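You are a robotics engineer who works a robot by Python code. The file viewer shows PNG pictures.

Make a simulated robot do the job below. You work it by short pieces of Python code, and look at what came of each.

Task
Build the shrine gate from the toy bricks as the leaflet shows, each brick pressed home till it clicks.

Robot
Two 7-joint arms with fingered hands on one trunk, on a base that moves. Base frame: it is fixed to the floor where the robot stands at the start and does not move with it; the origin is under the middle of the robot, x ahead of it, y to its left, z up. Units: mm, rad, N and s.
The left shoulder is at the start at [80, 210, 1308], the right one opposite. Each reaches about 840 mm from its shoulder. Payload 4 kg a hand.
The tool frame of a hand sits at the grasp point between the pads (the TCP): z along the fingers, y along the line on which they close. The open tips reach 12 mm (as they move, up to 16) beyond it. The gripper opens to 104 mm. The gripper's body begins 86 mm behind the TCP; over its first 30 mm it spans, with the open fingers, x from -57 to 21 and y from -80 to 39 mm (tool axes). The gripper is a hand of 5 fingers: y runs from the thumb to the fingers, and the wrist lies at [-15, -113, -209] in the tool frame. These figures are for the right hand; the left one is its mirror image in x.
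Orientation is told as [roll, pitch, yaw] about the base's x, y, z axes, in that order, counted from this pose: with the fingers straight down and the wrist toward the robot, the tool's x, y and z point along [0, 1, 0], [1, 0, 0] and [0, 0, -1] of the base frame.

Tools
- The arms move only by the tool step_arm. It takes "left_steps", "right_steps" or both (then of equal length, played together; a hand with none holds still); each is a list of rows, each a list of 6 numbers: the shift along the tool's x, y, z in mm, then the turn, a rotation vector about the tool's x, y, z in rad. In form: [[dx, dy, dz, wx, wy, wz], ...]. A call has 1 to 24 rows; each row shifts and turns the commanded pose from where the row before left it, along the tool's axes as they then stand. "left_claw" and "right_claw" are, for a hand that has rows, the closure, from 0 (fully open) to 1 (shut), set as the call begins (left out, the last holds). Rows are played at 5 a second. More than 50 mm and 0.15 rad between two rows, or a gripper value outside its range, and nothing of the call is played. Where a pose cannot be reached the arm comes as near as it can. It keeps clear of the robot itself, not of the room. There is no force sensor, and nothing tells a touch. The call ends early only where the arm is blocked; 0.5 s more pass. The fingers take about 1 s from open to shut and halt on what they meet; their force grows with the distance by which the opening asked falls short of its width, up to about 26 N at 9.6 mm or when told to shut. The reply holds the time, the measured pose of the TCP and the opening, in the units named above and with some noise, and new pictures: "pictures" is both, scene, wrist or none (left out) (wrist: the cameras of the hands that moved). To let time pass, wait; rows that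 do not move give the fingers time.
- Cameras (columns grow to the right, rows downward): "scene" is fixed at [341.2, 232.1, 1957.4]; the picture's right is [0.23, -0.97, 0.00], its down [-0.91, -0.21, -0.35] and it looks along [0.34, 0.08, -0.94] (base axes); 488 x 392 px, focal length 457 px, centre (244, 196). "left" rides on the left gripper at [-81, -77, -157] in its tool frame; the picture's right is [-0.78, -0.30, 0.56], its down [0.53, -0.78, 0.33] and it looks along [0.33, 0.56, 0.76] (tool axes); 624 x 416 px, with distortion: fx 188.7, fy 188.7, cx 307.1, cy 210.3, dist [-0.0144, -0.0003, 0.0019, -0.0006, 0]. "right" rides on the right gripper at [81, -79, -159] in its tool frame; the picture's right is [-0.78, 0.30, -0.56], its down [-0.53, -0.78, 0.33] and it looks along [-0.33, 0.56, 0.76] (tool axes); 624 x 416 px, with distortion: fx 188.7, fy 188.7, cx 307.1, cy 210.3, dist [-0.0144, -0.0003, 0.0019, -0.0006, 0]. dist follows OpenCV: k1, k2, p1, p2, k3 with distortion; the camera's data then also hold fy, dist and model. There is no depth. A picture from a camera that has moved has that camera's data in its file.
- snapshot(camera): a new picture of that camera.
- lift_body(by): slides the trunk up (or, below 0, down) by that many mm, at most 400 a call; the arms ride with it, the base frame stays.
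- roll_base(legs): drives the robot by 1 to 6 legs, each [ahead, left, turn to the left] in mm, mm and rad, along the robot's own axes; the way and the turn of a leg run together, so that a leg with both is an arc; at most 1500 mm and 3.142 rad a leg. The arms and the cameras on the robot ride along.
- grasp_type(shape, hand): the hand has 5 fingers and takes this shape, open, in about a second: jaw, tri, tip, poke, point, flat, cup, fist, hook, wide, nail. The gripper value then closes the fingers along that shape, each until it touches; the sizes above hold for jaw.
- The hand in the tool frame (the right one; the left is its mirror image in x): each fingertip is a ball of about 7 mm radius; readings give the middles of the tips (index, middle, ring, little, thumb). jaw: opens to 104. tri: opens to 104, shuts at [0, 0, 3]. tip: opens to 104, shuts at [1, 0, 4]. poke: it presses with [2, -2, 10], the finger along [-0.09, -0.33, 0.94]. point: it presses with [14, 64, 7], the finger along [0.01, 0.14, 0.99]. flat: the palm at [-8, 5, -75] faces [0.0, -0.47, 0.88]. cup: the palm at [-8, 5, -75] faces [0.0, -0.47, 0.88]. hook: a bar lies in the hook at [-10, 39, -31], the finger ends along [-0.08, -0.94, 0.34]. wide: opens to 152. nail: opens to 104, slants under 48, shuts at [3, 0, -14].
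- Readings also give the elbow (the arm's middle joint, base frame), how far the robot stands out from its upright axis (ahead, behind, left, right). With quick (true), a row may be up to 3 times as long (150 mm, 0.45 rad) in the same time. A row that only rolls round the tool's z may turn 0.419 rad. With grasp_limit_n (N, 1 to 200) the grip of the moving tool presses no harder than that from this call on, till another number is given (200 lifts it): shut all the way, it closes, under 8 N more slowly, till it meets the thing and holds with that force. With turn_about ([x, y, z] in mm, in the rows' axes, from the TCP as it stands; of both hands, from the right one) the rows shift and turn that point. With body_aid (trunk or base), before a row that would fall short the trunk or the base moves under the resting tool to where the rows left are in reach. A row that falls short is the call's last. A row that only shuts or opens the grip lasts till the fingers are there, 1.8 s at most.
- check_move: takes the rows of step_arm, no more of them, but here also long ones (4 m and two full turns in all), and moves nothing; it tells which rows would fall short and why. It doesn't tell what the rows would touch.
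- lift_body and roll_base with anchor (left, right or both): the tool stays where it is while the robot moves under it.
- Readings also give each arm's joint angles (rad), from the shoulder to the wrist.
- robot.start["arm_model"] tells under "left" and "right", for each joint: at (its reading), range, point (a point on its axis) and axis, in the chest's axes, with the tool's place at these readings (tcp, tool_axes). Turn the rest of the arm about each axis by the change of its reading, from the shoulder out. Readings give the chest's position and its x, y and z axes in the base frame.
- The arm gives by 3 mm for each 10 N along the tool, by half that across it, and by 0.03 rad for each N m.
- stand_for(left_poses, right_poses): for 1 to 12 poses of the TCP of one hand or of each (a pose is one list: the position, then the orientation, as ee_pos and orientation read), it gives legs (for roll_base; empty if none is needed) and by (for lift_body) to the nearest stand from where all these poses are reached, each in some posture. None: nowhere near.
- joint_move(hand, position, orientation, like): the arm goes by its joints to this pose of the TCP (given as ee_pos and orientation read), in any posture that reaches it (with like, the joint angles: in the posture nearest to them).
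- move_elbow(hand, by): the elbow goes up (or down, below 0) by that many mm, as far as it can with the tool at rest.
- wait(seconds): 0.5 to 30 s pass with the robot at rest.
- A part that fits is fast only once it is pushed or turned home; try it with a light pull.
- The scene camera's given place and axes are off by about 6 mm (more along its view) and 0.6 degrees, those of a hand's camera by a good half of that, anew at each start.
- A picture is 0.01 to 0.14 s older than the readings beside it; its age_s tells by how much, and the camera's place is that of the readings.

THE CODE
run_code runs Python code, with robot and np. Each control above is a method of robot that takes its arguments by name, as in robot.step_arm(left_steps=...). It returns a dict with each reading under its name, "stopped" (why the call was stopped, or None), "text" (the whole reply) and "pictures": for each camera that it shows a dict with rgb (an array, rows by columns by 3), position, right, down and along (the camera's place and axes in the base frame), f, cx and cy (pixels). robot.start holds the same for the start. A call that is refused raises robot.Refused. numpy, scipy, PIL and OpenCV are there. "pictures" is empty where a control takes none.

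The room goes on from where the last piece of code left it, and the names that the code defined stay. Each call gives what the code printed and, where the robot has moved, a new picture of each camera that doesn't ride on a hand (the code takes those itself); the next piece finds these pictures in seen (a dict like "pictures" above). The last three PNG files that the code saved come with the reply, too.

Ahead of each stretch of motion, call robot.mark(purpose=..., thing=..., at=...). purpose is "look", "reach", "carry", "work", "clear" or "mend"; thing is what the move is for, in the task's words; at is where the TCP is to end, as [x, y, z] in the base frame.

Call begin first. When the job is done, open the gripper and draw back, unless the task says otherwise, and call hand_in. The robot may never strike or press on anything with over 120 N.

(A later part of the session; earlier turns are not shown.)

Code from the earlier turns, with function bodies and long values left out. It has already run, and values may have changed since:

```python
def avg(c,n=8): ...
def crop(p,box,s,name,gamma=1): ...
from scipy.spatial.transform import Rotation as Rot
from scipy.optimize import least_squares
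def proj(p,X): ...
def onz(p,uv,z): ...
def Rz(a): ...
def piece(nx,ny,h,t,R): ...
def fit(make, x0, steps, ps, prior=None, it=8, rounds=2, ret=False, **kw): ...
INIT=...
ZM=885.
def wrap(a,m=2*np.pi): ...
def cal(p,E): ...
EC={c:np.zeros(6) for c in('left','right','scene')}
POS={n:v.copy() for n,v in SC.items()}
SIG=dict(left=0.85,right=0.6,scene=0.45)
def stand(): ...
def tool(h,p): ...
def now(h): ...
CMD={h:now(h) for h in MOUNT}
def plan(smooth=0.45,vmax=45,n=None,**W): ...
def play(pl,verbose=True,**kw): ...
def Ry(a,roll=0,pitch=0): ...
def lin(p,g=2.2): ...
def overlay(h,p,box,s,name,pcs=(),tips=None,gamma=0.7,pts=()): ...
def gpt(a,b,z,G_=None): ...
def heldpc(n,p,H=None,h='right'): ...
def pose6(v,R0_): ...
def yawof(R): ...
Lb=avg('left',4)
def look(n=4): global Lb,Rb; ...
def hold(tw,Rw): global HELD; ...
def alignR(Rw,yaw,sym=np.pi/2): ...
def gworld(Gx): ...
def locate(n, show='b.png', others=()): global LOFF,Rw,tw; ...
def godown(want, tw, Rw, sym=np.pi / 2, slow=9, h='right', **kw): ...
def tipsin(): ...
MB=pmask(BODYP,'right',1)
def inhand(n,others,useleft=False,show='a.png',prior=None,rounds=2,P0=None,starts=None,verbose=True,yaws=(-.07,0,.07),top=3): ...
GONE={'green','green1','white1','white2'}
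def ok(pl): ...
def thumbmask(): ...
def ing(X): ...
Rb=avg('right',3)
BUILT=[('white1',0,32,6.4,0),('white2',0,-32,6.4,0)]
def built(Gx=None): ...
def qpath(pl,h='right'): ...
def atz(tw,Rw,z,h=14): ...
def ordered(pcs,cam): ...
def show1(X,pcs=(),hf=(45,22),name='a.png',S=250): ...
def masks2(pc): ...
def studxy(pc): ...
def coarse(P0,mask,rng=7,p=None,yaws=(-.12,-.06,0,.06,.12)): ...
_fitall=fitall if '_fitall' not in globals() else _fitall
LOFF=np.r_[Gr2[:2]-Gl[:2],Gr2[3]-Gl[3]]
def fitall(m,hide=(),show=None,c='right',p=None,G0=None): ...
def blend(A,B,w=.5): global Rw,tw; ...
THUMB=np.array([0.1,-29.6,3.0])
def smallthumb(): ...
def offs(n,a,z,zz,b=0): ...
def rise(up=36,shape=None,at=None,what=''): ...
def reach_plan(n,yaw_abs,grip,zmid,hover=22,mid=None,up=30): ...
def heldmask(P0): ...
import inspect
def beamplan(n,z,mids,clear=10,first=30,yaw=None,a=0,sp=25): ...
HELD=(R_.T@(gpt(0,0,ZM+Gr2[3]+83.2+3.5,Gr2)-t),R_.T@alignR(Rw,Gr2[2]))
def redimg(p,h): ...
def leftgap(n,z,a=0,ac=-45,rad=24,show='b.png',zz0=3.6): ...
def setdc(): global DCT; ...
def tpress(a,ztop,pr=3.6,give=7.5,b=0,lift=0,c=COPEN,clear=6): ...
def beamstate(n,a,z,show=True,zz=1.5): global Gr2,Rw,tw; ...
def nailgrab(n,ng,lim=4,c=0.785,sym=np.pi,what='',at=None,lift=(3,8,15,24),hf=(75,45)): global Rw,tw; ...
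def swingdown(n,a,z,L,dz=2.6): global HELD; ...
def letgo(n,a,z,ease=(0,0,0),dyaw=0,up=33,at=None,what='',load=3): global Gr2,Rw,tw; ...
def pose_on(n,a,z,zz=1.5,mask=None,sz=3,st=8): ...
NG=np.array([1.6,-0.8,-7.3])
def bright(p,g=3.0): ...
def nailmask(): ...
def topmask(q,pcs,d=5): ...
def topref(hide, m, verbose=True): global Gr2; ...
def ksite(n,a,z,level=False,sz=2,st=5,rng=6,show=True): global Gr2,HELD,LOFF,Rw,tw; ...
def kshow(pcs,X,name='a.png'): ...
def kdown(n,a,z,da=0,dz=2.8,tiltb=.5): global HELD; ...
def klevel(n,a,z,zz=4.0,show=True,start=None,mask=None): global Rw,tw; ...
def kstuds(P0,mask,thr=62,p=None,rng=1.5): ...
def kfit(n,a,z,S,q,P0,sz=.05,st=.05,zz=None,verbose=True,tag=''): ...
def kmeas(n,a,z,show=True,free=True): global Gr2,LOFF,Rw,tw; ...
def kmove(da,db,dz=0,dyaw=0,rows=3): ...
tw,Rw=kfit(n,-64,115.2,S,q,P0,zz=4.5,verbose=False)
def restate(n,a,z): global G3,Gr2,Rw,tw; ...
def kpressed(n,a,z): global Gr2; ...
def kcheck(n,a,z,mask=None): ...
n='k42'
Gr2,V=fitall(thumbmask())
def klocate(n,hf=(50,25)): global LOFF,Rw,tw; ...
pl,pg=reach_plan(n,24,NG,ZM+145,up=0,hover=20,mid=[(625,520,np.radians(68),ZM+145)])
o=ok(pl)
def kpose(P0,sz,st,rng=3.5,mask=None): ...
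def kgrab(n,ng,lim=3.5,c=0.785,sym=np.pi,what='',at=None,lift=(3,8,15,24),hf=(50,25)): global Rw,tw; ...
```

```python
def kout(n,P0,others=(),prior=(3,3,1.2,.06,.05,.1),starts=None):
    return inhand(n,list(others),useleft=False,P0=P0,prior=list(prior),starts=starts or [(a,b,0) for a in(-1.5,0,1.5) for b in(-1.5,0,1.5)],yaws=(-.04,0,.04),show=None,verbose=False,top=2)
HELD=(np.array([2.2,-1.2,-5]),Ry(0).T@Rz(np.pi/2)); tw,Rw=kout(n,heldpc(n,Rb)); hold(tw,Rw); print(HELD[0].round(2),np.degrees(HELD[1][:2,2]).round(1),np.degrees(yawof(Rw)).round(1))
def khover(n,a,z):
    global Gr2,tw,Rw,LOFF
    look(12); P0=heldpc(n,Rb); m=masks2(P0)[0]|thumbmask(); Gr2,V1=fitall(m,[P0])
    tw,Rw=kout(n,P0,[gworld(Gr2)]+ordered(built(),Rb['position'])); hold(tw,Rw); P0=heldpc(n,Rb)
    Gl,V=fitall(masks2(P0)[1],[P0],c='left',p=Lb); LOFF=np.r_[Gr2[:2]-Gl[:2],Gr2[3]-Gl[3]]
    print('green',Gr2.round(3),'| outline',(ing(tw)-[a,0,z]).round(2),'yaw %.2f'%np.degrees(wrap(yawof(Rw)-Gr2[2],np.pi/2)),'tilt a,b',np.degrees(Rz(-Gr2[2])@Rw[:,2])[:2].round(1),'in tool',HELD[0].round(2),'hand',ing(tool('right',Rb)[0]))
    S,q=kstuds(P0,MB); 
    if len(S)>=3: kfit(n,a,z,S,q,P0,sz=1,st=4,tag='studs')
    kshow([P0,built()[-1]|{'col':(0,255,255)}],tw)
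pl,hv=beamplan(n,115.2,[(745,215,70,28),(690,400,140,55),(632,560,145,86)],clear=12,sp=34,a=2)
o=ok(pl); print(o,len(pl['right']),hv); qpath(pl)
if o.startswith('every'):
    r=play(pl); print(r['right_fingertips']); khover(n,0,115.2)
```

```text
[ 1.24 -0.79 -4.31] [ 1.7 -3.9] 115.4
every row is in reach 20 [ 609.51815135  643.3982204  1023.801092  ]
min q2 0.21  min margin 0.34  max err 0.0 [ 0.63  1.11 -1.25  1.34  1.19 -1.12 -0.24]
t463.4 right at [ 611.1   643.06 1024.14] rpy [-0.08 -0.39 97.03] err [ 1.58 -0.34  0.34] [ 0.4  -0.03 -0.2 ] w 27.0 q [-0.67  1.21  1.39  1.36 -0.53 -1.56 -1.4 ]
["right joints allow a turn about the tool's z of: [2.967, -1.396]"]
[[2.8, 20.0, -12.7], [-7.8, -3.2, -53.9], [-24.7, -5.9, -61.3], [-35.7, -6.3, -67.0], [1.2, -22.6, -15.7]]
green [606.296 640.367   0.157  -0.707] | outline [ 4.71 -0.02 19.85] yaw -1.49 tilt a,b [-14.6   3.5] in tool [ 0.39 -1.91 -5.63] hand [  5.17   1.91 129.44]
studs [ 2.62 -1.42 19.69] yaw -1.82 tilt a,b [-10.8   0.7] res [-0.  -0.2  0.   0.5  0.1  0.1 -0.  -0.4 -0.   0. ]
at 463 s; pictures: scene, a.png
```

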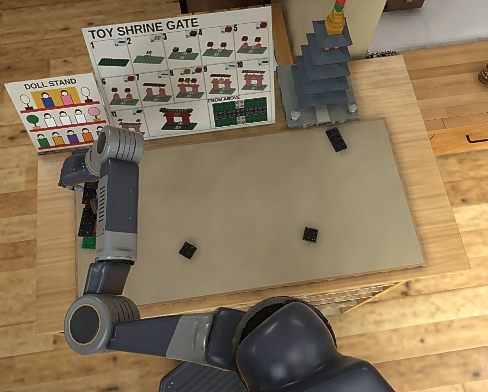

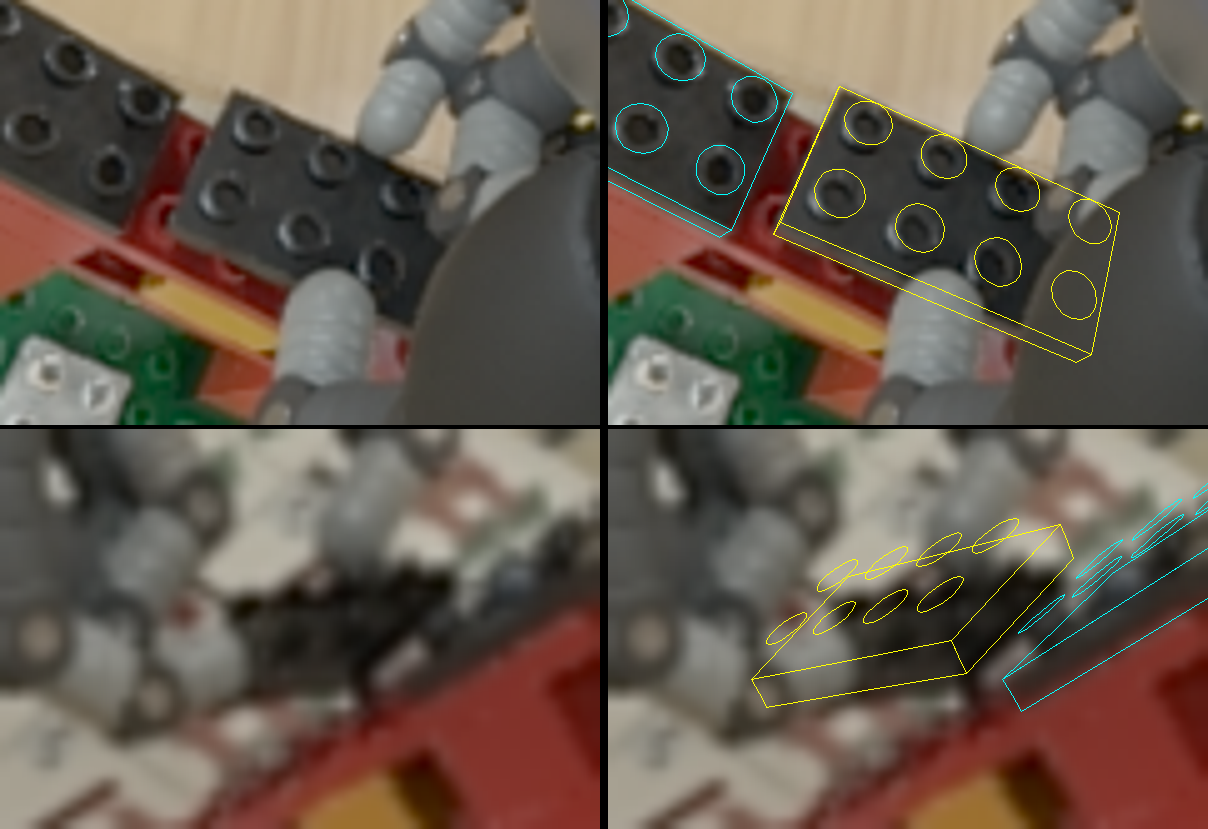

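```python
def leftoff(P0,zmin=80):
    # left camera offset from the upper part of the gate only
    global LOFF
    q=cal(lin(Lb,1.3),EC['left']); q['position']=q['position']+LOFF; m=masks2(P0)[1]|topmask(q,[P0],7)
    Bs=ordered(built(),q['position']); foc=[i for i,pc in enumerate(Bs) if pc['t'][2]>ZM+zmin]
    def mk(v,i):
        d=q['right']*v[0]+q['down']*v[1]; return [piece(pc['nx'],pc['ny'],pc['h'],pc['t']+d,pc['R']) for pc in Bs],None
    x,sd,V=fit(mk,[0,0],[.4,.4],[(q,dict(mask=m,sig=.85))],prior=([0,0],[4,4]),focus=foc,pad=2,sc=12,ss=4,rounds=1,it=8)
    LOFF=LOFF-(q['right']*x[0]+q['down']*x[1]); print('left shift',x.round(2))
leftoff(heldpc(n,Rb))
cam=cal(Rb,EC['right'])['position']; ray=(tw-cam)/abs((tw-cam)[2]); res=[]
for dzz,tl in ((0,0),(2.5,0),(2.5,.1),(4,.1)):
    R0=Rot.from_rotvec(Rz(Gr2[2])@[0,-tl,0]).as_matrix()@Rw
    t2,R2=inhand(n,[gworld(Gr2)]+ordered(built(),Rb['position']),useleft=True,P0=piece(*INIT[n][:3],tw+ray*dzz,R0),prior=[4,4,4,.2,.2,.1],starts=[(0,0,0)],yaws=(0,),show='b.png',verbose=False,top=1,rounds=3)
    t,R=tool('right',Rb); print((ing(t2)-[0,0,115.2]).round(2),'yaw %.2f'%np.degrees(wrap(yawof(R2)-Gr2[2],np.pi/2)),'tilt a,b',np.degrees(Rz(-Gr2[2])@R2[:,2])[:2].round(1),(R.T@(t2-t)).round(1)); res.append((t2,R2))
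kshow([piece(*INIT[n][:3],*res[2]),built()[-1]|{'col':(0,255,255)}],tw)
```

```text
left shift [-0.13 -0.46]
[ 4.51 -0.24 20.3 ] yaw -2.12 tilt a,b [-16.    3.4] [ 0.6 -2.1 -6.1]
[ 5.93  2.16 15.71] yaw -1.31 tilt a,b [-15.6  -1.4] [-0.8  0.3 -1.5]
[ 5.24  0.98 17.74] yaw -2.42 tilt a,b [-17.2   0.8] [-0.1 -0.9 -3.5]
[ 5.82  2.07 15.88] yaw -1.54 tilt a,b [-15.7  -1.5] [-0.7  0.2 -1.6]
at 463 s; pictures: b.png, a.png
```

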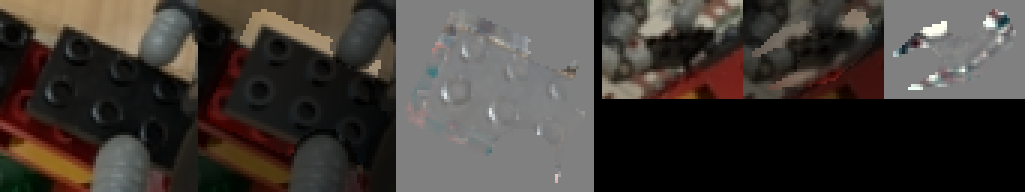

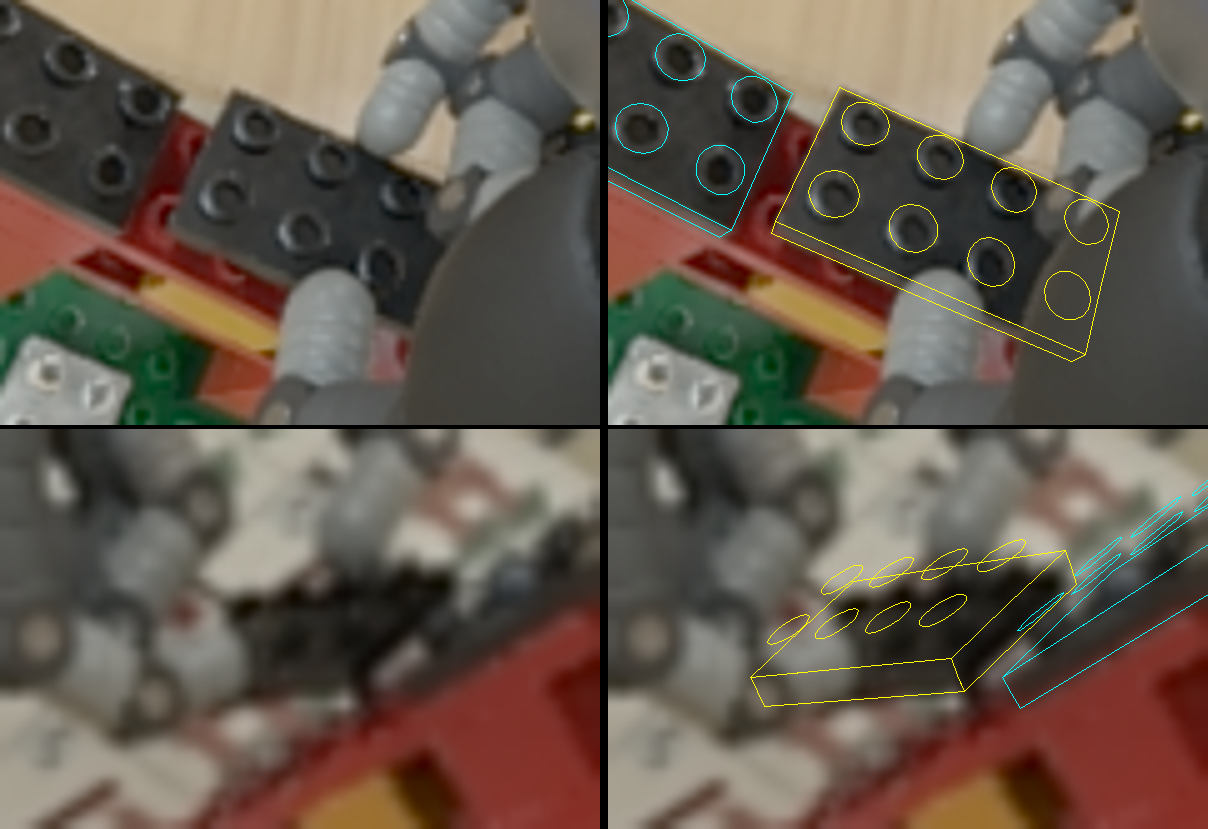

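```python
def kswing(n,a,z,L,dz=3.0):
    global HELD
    piv=tw+Rw[:,2]*6; e=Rz(Gr2[2]); nrm=e.T@Rw[:,2]; th=np.arcsin(nrm[0]); sg=np.sign(th)
    P=lambda t_: gpt(a+sg*L*(1-np.cos(t_))+6*np.sin(t_),0,ZM+Gr2[3]+z+4.5+L*abs(np.sin(t_))+6,Gr2)
    p,R=CMD['right']; dy=-wrap(yawof(Rw)-Gr2[2],np.pi/2); Rn=Rz(dy)@R; a_=now('right')[0]; off=p-piv+(Rz(dy)@(a_-piv)-(a_-piv))
    end=P(0)+[0,0,dz-4.5]; top=P(th); top[2]=max(top[2]+1.5,min(piv[2]-1,top[2]+4))
    r=play(plan(right=[(top+off,Rn,6),(P(th*.85)+off,Rn,4),(P(th*.4)+off,Rn,4),(end+off,Rn,3)],smooth=0.25)); print(r['right_fingertips'])
    t,R_=now('right'); HELD=(R_.T@(gpt(a,0,ZM+Gr2[3]+z+4.3,Gr2)-t),R_.T@alignR(Rw,Gr2[2]))
def kmeas(n,a,z,show=True):
    global Gr2,tw,Rw,LOFF
    look(12); P0=heldpc(n,Rb); m=masks2(P0)[0]|thumbmask(); Gr2,V1=fitall(m,[P0])
    t0=atz(P0['t'],P0['R'],ZM+Gr2[3]+z+4.5,h=6); P0=piece(*INIT[n][:3],t0,Rz(yawof(P0['R']))); oth=[gworld(Gr2)]+ordered(built(),Rb['position'])
    Y=lambda R_:np.degrees(wrap(yawof(R_)-Gr2[2],np.pi/2))
    t2,R2=kout(n,P0,oth,prior=(3,3,.05,.002,.002,.1),starts=[(i,j,0) for i in(-3,-1.5,0,1.5,3) for j in(-3,-1.5,0,1.5,3)])
    P1=piece(*INIT[n][:3],t2,R2); t3,R3=kout(n,P1,oth,prior=(3,3,1,.1,.1,.1),starts=[(0,0,0)])
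    print('outline level 4.5',(ing(t2)-[a,0,z]).round(2),'yaw %.2f'%Y(R2),'| free',(ing(t3)-[a,0,z]).round(2),'yaw %.2f'%Y(R3),'tilt',np.degrees(Rz(-Gr2[2])@R3[:,2])[:2].round(1))
    S,q=kstuds(P1,MB); tw,Rw=t2,R2
    if len(S)>=3:
        ta,Ra=kfit(n,a,z,S,q,P1,zz=4.5,tag='%d studs level 4.5'%len(S)); kfit(n,a,z,S,q,P1,sz=1,st=5,zz=4,tag='        free')
        if np.linalg.norm(ta-t2)<2: blend((ta,Ra),(t2,R2),.5)
    hold(tw,Rw); P0=heldpc(n,Rb); print('blend: if 4.5',offs(n,a,z,4.5).round(2),'if 3.3',offs(n,a,z,3.3).round(2),'yaw %.2f'%Y(Rw))
    Gl,V=fitall(masks2(P0)[1],[P0],c='left',p=Lb); LOFF=np.r_[Gr2[:2]-Gl[:2],Gr2[3]-Gl[3]]
    print('green',Gr2.round(3),'in tool',HELD[0].round(2),'hand',ing(tool('right',Rb)[0]))
    if show: kshow([piece(*INIT[n][:3],gpt(a,0,ZM+Gr2[3]+z+3.3,Gr2),Rz(Gr2[2])),built()[-1]|{'col':(0,255,255)}],tw)
blend(res[1],res[2],.4); kswing(n,1.5,115.2,32); kmeas(n,0,115.2)
```

```text
t464.8 right at [ 609.79  638.89 1010.89] rpy [ 0.01 -0.23 98.91] err [ 2.45 -2.55  0.37] [ 0.23  0.05 -0.07] w 26.9 q [-0.67  1.18  1.4   1.35 -0.5  -1.56 -1.44]
["right joints allow a turn about the tool's z of: [2.967, -1.396]"]
[[2.8, 20.0, -12.7], [-7.8, -3.2, -53.9], [-24.7, -5.9, -61.3], [-35.7, -6.3, -67.0], [1.2, -22.6, -15.7]]
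outline level 4.5 [ 2.03 -1.54  4.48] yaw 0.84 | free [ 1.88 -2.35  6.05] yaw -0.52 tilt [-2.9  0.6]
5 studs level 4.5 [ 1.6  -2.03  4.51] yaw 0.37 tilt a,b [-0. -0.] res [-0.4 -0.4 -0.   0.3 -0.1 -0.1  0.1  0.1  0.3  0. ]
        free [ 1.27 -2.74  5.94] yaw 0.04 tilt a,b [-1.   0.1] res [-0.1 -0.3  0.1  0.3 -0.  -0.  -0.   0.   0.   0. ]
blend: if 4.5 [ 1.81 -1.79] if 3.3 [ 2.43 -1.15] yaw 0.60
green [606.787 639.287   0.157  -1.496] in tool [ 1.09 -0.91 -2.72] hand [  2.9   -0.87 116.98]
at 465 s; pictures: scene, a.png
```

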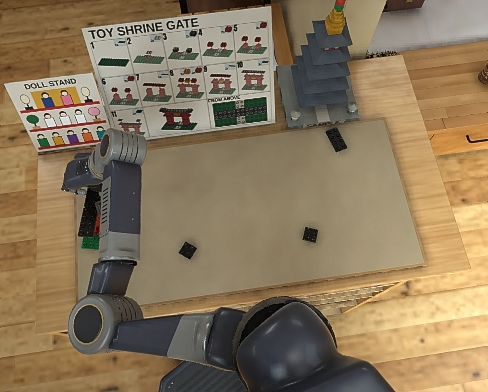

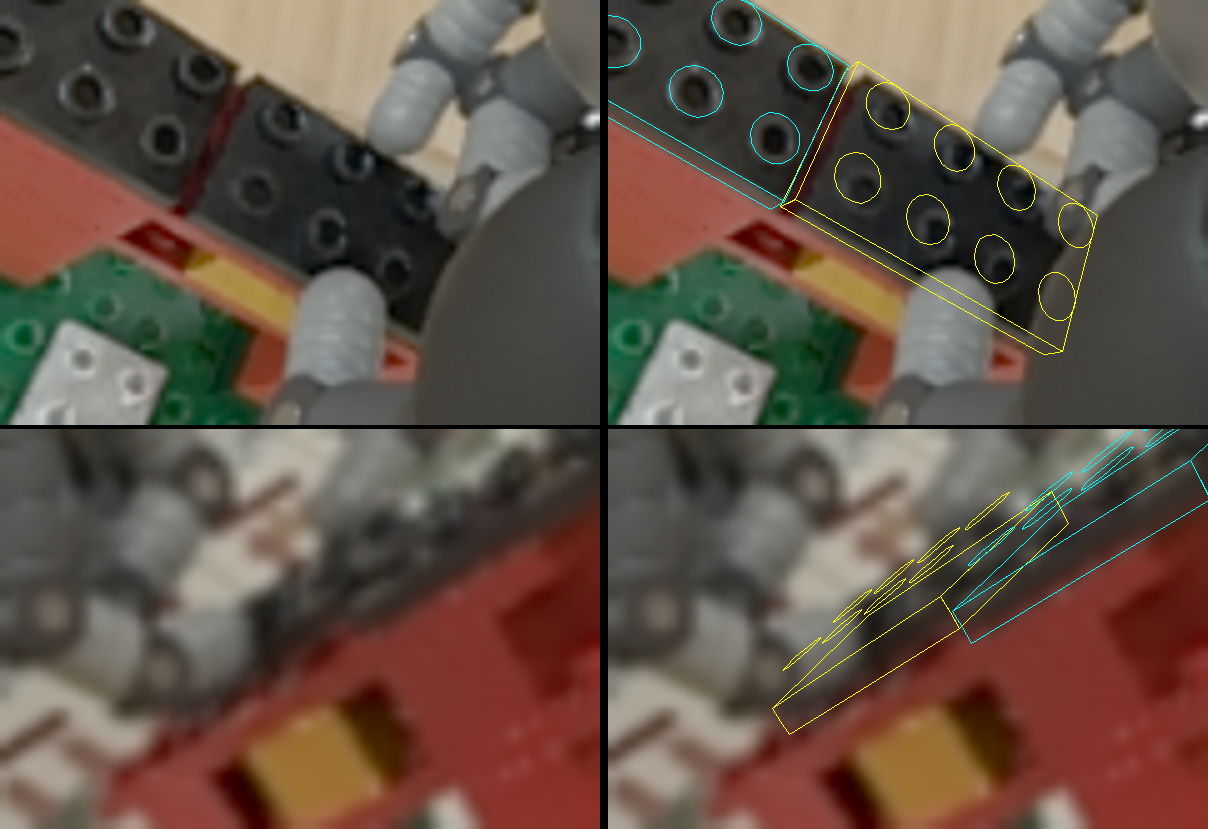

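```python
kmove(-2.1,2.3,-0.9,dyaw=-0.5); kmeas(n,0,115.2)
```

```text
t465.7 right at [ 607.09  640.54 1010.57] rpy [ 0.04 -0.1  98.51] err [ 2.18 -2.83  0.95] [0.09 0.06 0.02] w 26.9 q [-0.68  1.18  1.4   1.35 -0.51 -1.55 -1.42]
["right joints allow a turn about the tool's z of: [2.967, -1.396]"]
[[2.8, 20.0, -12.7], [-7.8, -3.2, -53.9], [-24.7, -5.9, -61.3], [-35.7, -6.3, -67.0], [1.2, -22.6, -15.7]]
outline level 4.5 [ 0.05 -0.1   4.51] yaw 0.53 | free [0.61 1.07 2.31] yaw 0.44 tilt [-0.5 -2.5]
4 studs level 4.5 [-0.39 -0.7   4.5 ] yaw 0.12 tilt a,b [-0.  0.] res [-0.2 -0.2 -0.  -0.1  0.2  0.2 -0.   0.1]
        free [-0.68 -1.28  5.04] yaw -0.01 tilt a,b [0.1 1.3] res [-0.1 -0.1 -0.  -0.   0.1  0.2 -0.  -0. ]
blend: if 4.5 [-0.16 -0.39] if 3.3 [0.47 0.24] yaw 0.32
green [606.208 639.545   0.156  -1.073] in tool [ 1.18 -1.25 -3.48] hand [  1.02   0.84 116.23]
at 466 s; pictures: scene, a.png
```

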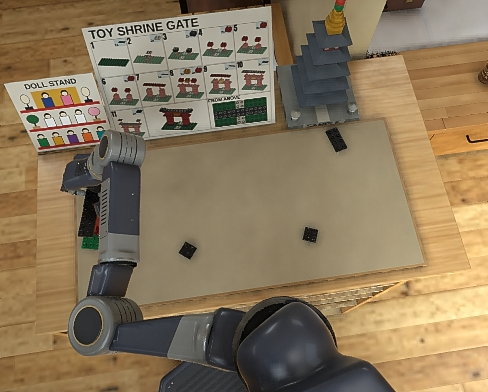

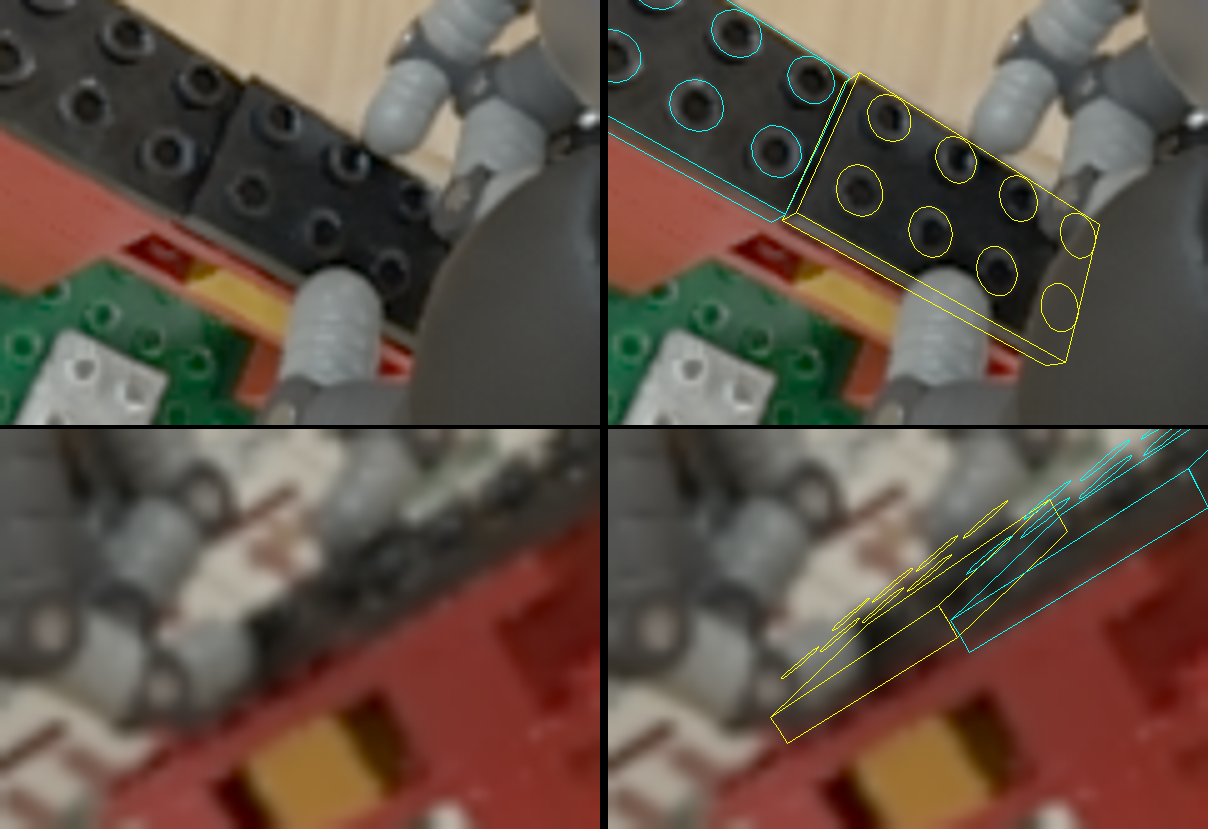

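```python
letgo(n,0,115.2,ease=(-.2,.3,-1.0),at=gpt(0,0,ZM+115.2+6.4+7,Gr2)-Ry(Gr2[2]+np.pi/2)@THUMB,what='press the black 2x4 plate home',up=33,load=2.5)
```

```text
["right joints allow a turn about the tool's z of: [2.967, -1.396]"]
t468.7 right at [ 604.96  641.52 1040.29] rpy [-0.   -0.14 98.47] err [ 0.29 -2.11 -1.33] [ 0.14  0.02 -0.02] w 41.7 q [-0.68  1.22  1.35  1.37 -0.54 -1.61 -1.39]
["right joints allow a turn about the tool's z of: [2.967, -1.571]"]
[[1.6, 28.1, -14.0], [-8.9, -4.2, -47.8], [-25.2, -7.2, -55.1], [-37.1, -8.0, -62.3], [0.8, -29.2, -15.0]]
topref 8 studs, shift a,b [-0.44 -0.04] z -0.09 yaw 0.03 rms px 0.10
4 studs; level 4.5 [-0.09 -0.72  4.5 ] yaw 0.03 tilt a,b [ 0. -0.] res [ 0.1 -0.  -0.1 -0.  -0.1 -0.   0.1  0.1]
         level 3.3 [ 0.35 -0.24  3.3 ] yaw -0.00 tilt a,b [-0. -0.] res [ 0.1 -0.  -0.1  0.1 -0.1 -0.1 -0.   0. ]
         outline 3.5 [ 0.52 -0.01  3.51] yaw -0.14 green [604.42  639.122   0.16   -1.717]
at 475 s; pictures: scene, a.png
```

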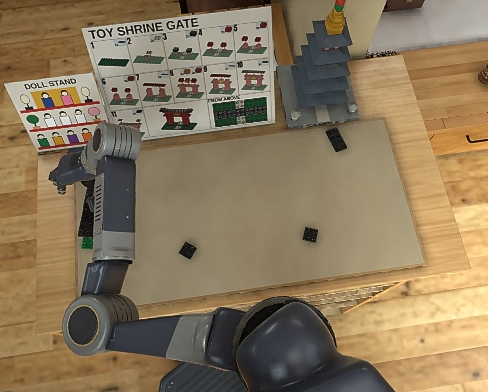

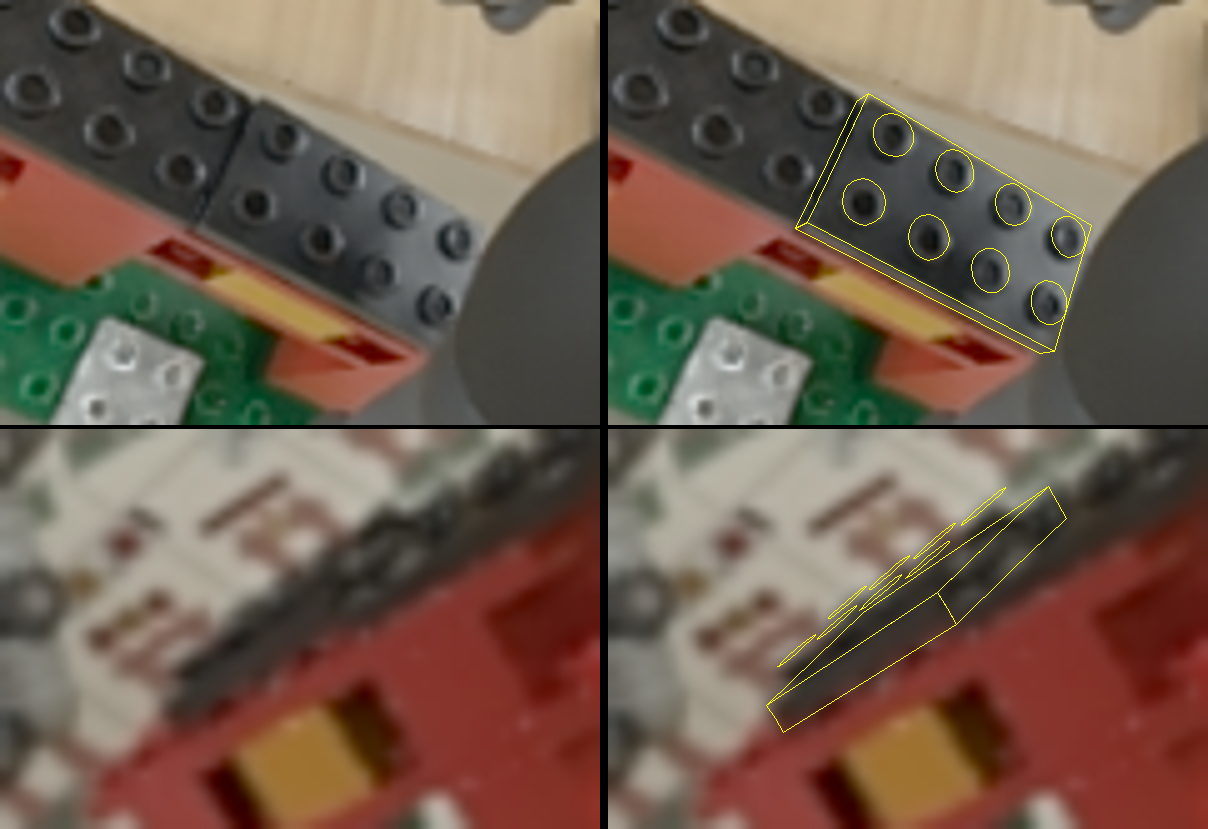

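```python
r=tpress(0,121.6,pr=3.8,give=12.5,b=1); kpressed(n,0,115.2)
```

```text
t479.5 right at [ 601.21  670.79 1028.67] rpy [-0.2   0.01 98.31] err [ 1.56 -0.55 15.11] [ 0.02 -0.2  -0.18] w 41.6 q [-0.67  1.23  1.35  1.25 -0.55 -1.5  -1.34]
["right joints allow a turn about the tool's z of: [2.618, -1.222]"]
[[8.9, 29.1, 3.8], [-9.5, 27.3, 3.7], [-25.2, -7.2, -55.1], [-35.4, -7.9, -62.6], [-0.1, -25.5, 1.5]]
green search: cost 0.47 -> 0.47
[607.045 639.04    0.145   1.748] thumb [ -1.09   6.76 130.01] over the seated top 8.4 give 13.4
k42 proud -1.50 4 studs, rest [-0.1 -2.3 -1.4  5.   2.4 -0.6  0.1  2.1]
at 480 s; pictures: scene, a.png
```

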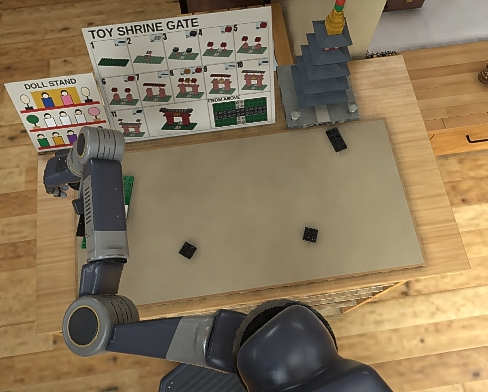

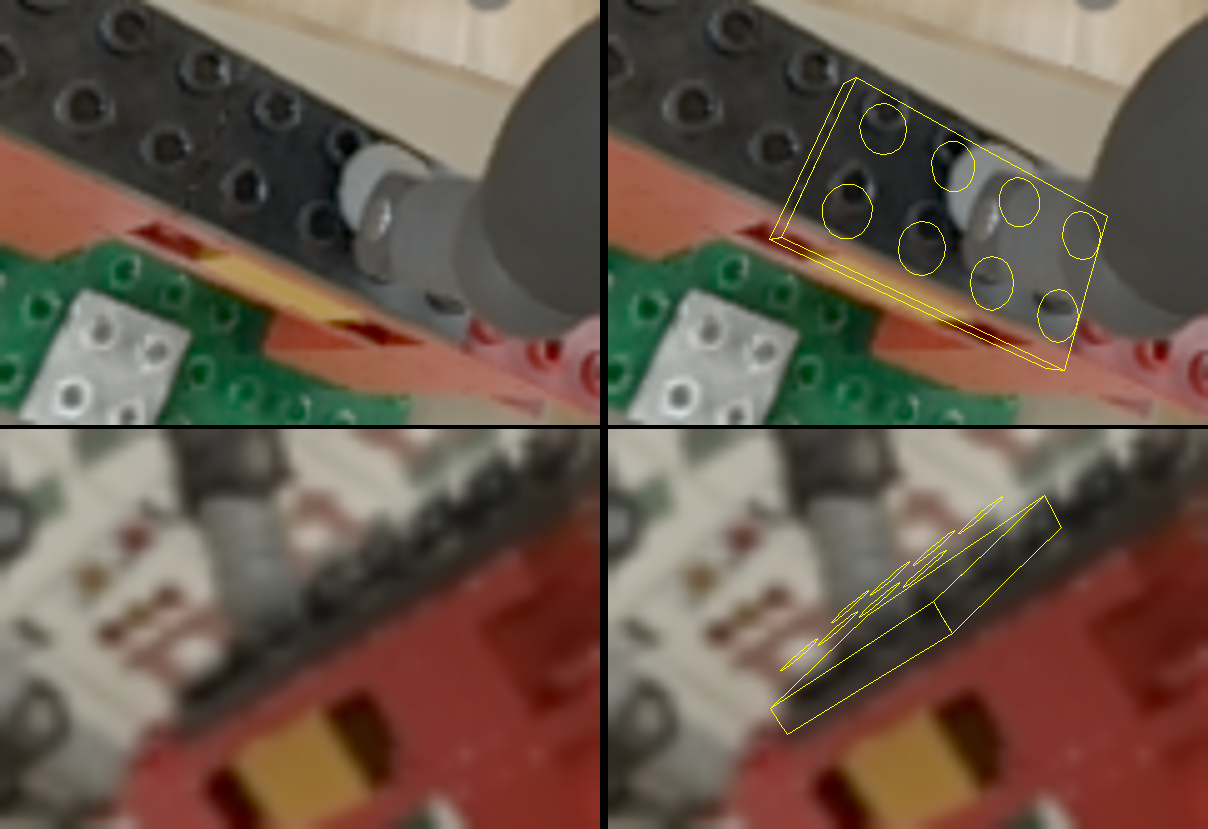

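```python
Gbad=Gr2.copy(); Gr2=np.array([605.5,640,0.159,-1.2])
Gr2,V=_fitall(thumbmask(),[piece(*INIT[n][:3],gpt(0,0,ZM+115.2,Gr2),Rz(Gr2[2]))]); print(Gr2.round(3),V.rms)
overlay('right',Rb,(170,150,370,300),6,'b.png',[gworld(Gr2)|{'col':(0,255,255)},built()[-1],built()[0],built()[1]])
p=dict(Lb); u=proj(cal(p,EC['left']),gpt(0,0,ZM+60,Gr2)).round().astype(int); box=(u[0]-70,u[1]-60,u[0]+80,u[1]+60)
overlay('left',p,box,8,'a.png',[])
```

```text
[607.033 639.681   0.141   2.383] 4.890118499266703
at 480 s; pictures: b.png, a.png
```

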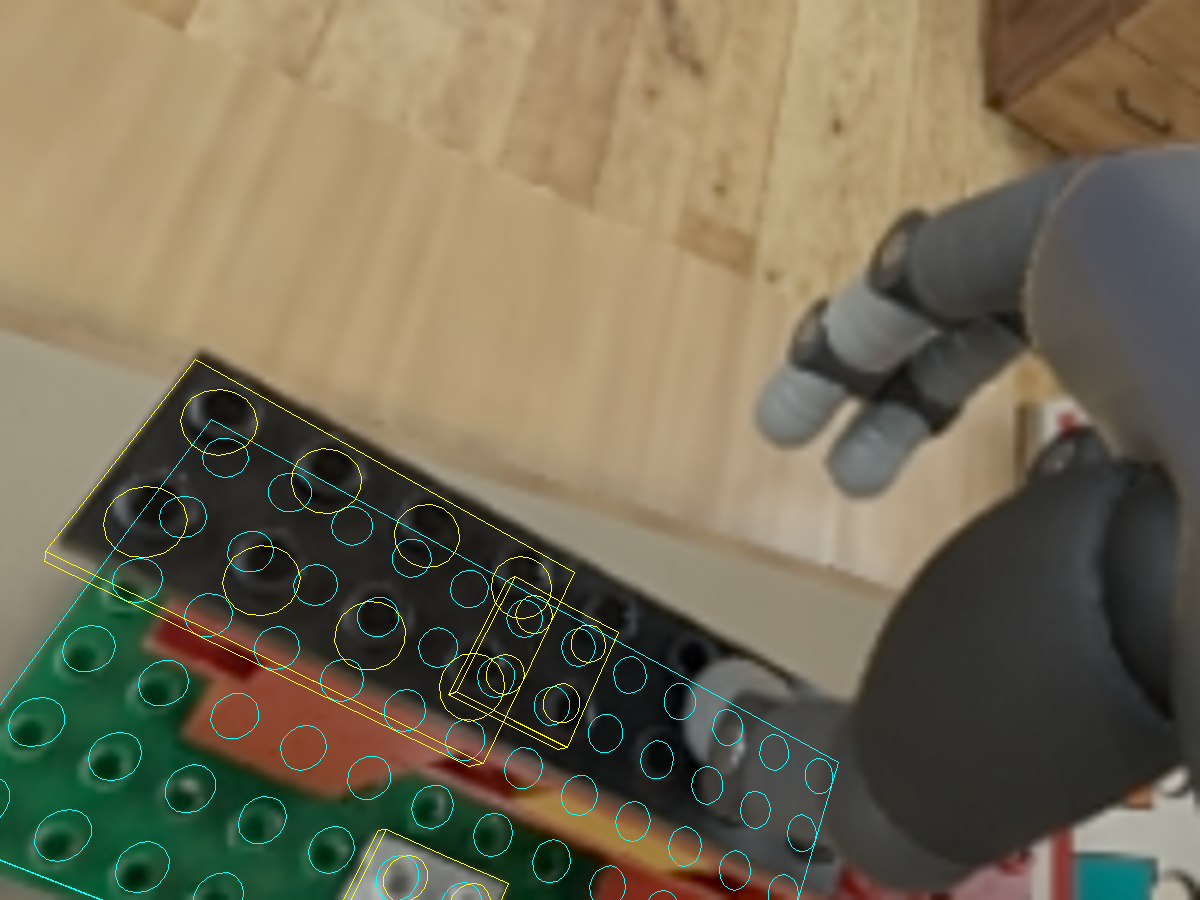

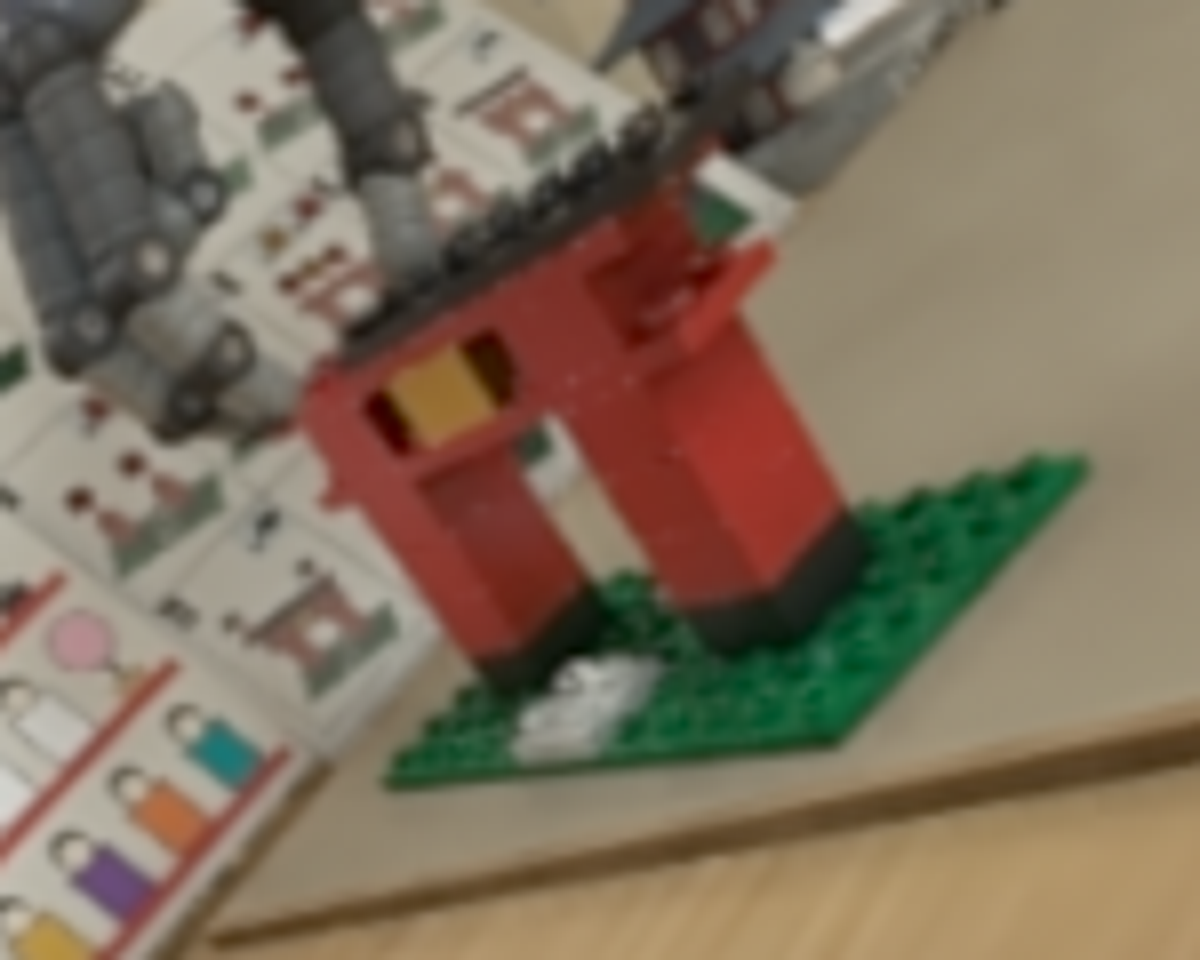

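```python
BUILT.append(('k42',0,0,115.2,0)); GONE.add('k42')
def greenonly(m,G0):
    q=cal(lin(Rb,1.4),EC['right']); B0=built(G0); m=m|topmask(q,B0[2:],7)
    def mk(v,i): B=built(v); return [gworld(v)]+B[:2],None
    x0=np.r_[G0[:3],-0.8]; x,sd,V=fit(mk,x0,[.3,.3,.004,.3],[(q,dict(mask=m,sig=SIG['right']))],prior=(x0,[3,3,.05,1]),pad=3,sc=12,ss=4,rounds=2); return x,V[0]
G0=np.array([605.5,640,0.159,-1.2]); Gr2,V=greenonly(thumbmask(),G0); print('loaded: green only',Gr2.round(3),V.rms)
for nm,a_ in(('k41',-64),('k42',0)): kcheck(nm,a_,115.2)
n='k43'
rise(44,'nail',at=np.r_[POS[n][:2],ZM-7],what='black 2x4 plate')
look(12); Gr2,V=greenonly(nailmask(),G0); print('free: green only',Gr2.round(3),V.rms)
for nm,a_ in(('k41',-64),('k42',0)): kcheck(nm,a_,115.2,mask=nailmask())
Gr2,V=fitall(nailmask()); print('all',Gr2.round(3),V.rms)
overlay('right',Rb,(170,190,370,340),6,'b.png',[gworld(Gr2)|{'col':(0,255,255)},built()[-1],built()[-2]])
```

```text
loaded: green only [606.934 638.72    0.158  -1.528] 4.430085369520761
k41 proud -6.07 8 studs, rest [6.2 5.7 5.4 7.1 5.  5.4 4.1 5.1 3.8 4.4 3.1 4.7 0.1 1.  2.5 4.9]
   free [-5.82 -0.96  3.96] yaw 0.13 tilt a,b [1.2 3. ] res [-0.2 -0.2  0.1  0.6  0.1  0.4 -0.1 -0.4  0.2  0.1 -0.  -0.2 -2.5 -2.6  0.2  0.7]
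k42 proud -5.27 3 studs, rest [ 0.1  0.9  2.   3.7 -0.2  0.8]
["right joints allow a turn about the tool's z of: [2.793, -1.222]"]
free: green only [605.267 640.398   0.159  -1.2  ] 3.6986220727113714
k41 proud -2.60 8 studs, rest [ 0.7  0.   0.5  0.5  0.4 -0.   0.3  0.3  0.1 -0.   0.   0.3 -0.1 -0.4 -0.1 -0.1]
   free [-0.59 -0.7   0.61] yaw 0.14 tilt a,b [ 0.9 -0.6] res [ 0.  -0.1 -0.   0.  -0.   0.   0.   0.  -0.   0.1  0.   0.1 -0.  -0.2  0.  -0.1]
k42 proud -0.22 6 studs, rest [ 0.1 -0.6 -0.  -0.6 -0.2 -0.9  0.1 -0.8 -0.1 -1.  -0.3 -0.8]
   free [ 0.16 -1.27  0.93] yaw -0.60 tilt a,b [-0.7  1.2] res [ 0.   0.1 -0.   0.  -0.2 -0.1  0.2 -0.   0.1 -0.1 -0.1  0.1]
all [605.299 640.095   0.157  -1.948] 2.6951860764688425
at 482 s; pictures: scene, b.png
```

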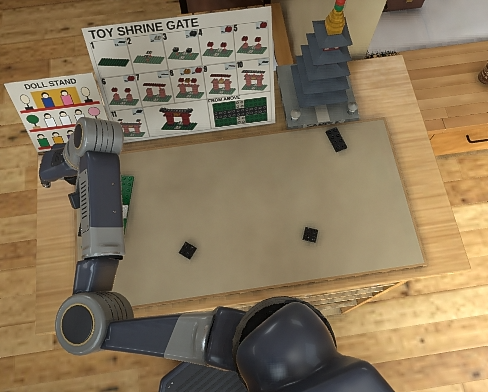

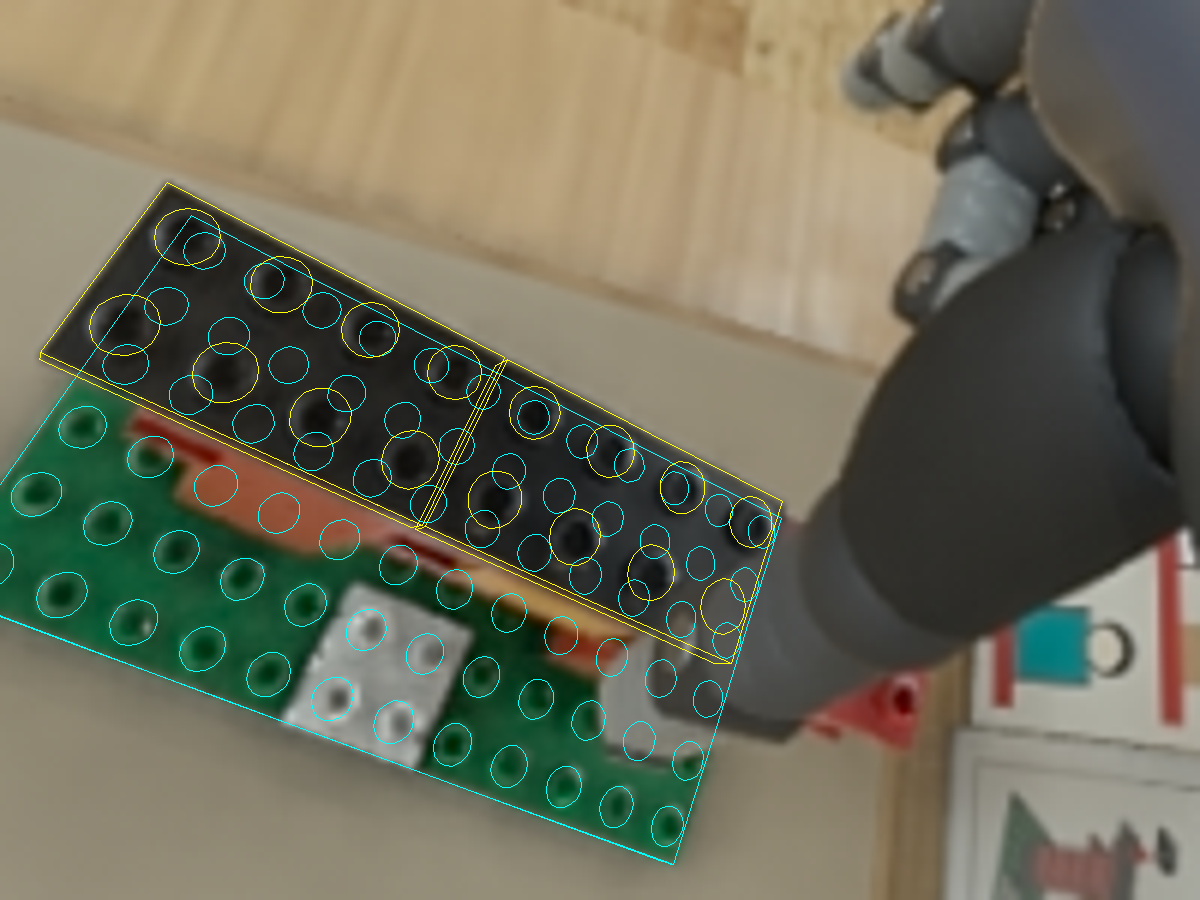

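```python
sc=avg('scene',10); crop(sc,(260,0,420,180),6,'a.png')
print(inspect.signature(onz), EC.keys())
q=cal(sc,EC['scene']) if 'scene' in EC else sc
for uv in [(287,128),(360,120),(278,66),(300,107),(349,102)]:
    print(uv,[onz(q,np.array(uv,float),z).round() for z in (ZM-10,ZM+10,ZM+60,ZM+100)])
print(POS['k43'],np.degrees(POS['k43'][2]))
```

```text
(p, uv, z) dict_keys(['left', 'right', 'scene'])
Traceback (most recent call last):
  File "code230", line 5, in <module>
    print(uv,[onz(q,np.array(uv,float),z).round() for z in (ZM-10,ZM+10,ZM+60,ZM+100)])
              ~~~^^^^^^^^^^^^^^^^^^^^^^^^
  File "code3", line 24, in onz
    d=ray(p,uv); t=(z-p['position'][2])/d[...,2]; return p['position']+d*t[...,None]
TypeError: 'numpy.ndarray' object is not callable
at 482 s; pictures: a.png
```

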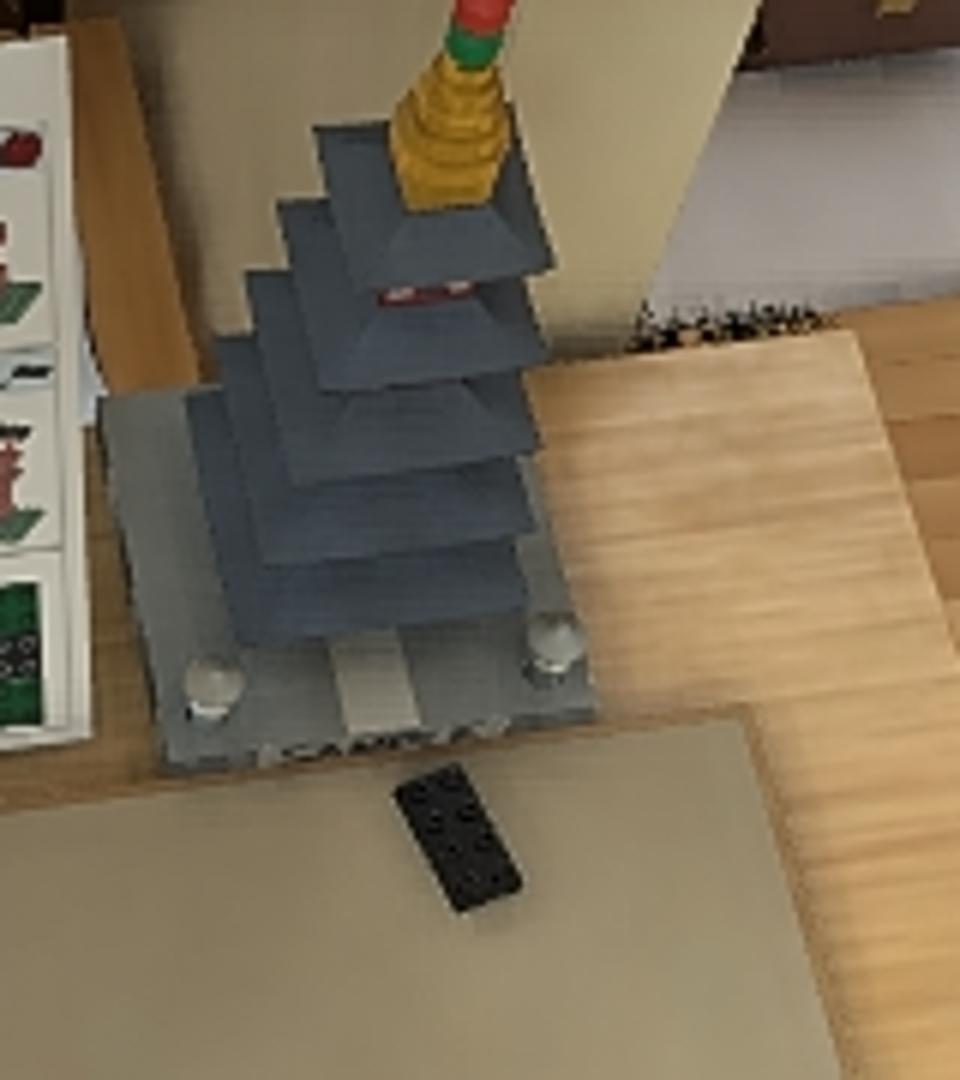

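```python
import linecache
src=''.join(linecache.getlines('code3')); i=src.index('def ray'); j=src.index('\ndef ',i+5); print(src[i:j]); exec(src[i:j])
def uvz(x,y): return np.array([260+x/6-.5,y/6-.5])
for nm,xy,zs in [('base FL',(168,760),(ZM+5,)),('base FR',(595,712),(ZM+5,)),('base BL',(100,400),(ZM+5,)),('lantern L',(212,700),(ZM+15,ZM+40)),('lantern R',(555,660),(ZM+15,ZM+40)),('roof1 FL',(243,645),(ZM+40,ZM+70)),('roof1 FR',(528,607),(ZM+40,ZM+70)),('roof1 BL',(187,392),(ZM+40,ZM+70)),('roof3 FL',(296,488),(ZM+140,ZM+180)),('roof3 FR',(540,447),(ZM+140,ZM+180)),('roof3 BL',(245,272),(ZM+140,ZM+180)),('roof5 FL',(360,290),(ZM+240,ZM+290)),('roof5 FR',(555,268),(ZM+240,ZM+290)),('roof5 BL',(313,128),(ZM+240,ZM+290)),('k43',(458,838),(ZM+6,))]:
    print(nm,[onz(q,uvz(*xy),z).round() for z in zs])
print(POS['k43'],np.degrees(POS['k43'][2]),stand())
```

```text
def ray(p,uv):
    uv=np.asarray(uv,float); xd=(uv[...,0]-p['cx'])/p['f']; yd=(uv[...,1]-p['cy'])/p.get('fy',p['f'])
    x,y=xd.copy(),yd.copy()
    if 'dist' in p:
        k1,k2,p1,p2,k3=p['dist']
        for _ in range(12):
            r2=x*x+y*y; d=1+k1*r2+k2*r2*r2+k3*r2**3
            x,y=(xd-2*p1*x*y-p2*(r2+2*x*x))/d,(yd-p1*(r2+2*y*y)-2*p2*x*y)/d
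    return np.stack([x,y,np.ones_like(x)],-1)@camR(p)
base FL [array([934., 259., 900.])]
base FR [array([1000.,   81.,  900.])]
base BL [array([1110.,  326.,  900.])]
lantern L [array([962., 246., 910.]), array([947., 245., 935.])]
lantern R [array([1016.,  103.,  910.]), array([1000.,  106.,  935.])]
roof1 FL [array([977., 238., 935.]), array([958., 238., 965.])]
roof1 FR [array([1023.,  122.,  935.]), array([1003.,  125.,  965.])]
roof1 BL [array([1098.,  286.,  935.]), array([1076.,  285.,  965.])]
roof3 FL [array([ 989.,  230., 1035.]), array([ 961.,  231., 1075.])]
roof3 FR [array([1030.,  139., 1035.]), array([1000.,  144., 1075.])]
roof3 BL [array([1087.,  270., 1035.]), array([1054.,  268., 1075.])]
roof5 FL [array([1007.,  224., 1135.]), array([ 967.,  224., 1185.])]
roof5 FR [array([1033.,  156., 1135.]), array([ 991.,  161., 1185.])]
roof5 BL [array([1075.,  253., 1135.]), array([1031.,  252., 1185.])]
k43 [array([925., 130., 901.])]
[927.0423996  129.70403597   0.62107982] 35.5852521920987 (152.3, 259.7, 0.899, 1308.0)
at 482 s; pictures: none, as the robot has not moved
```

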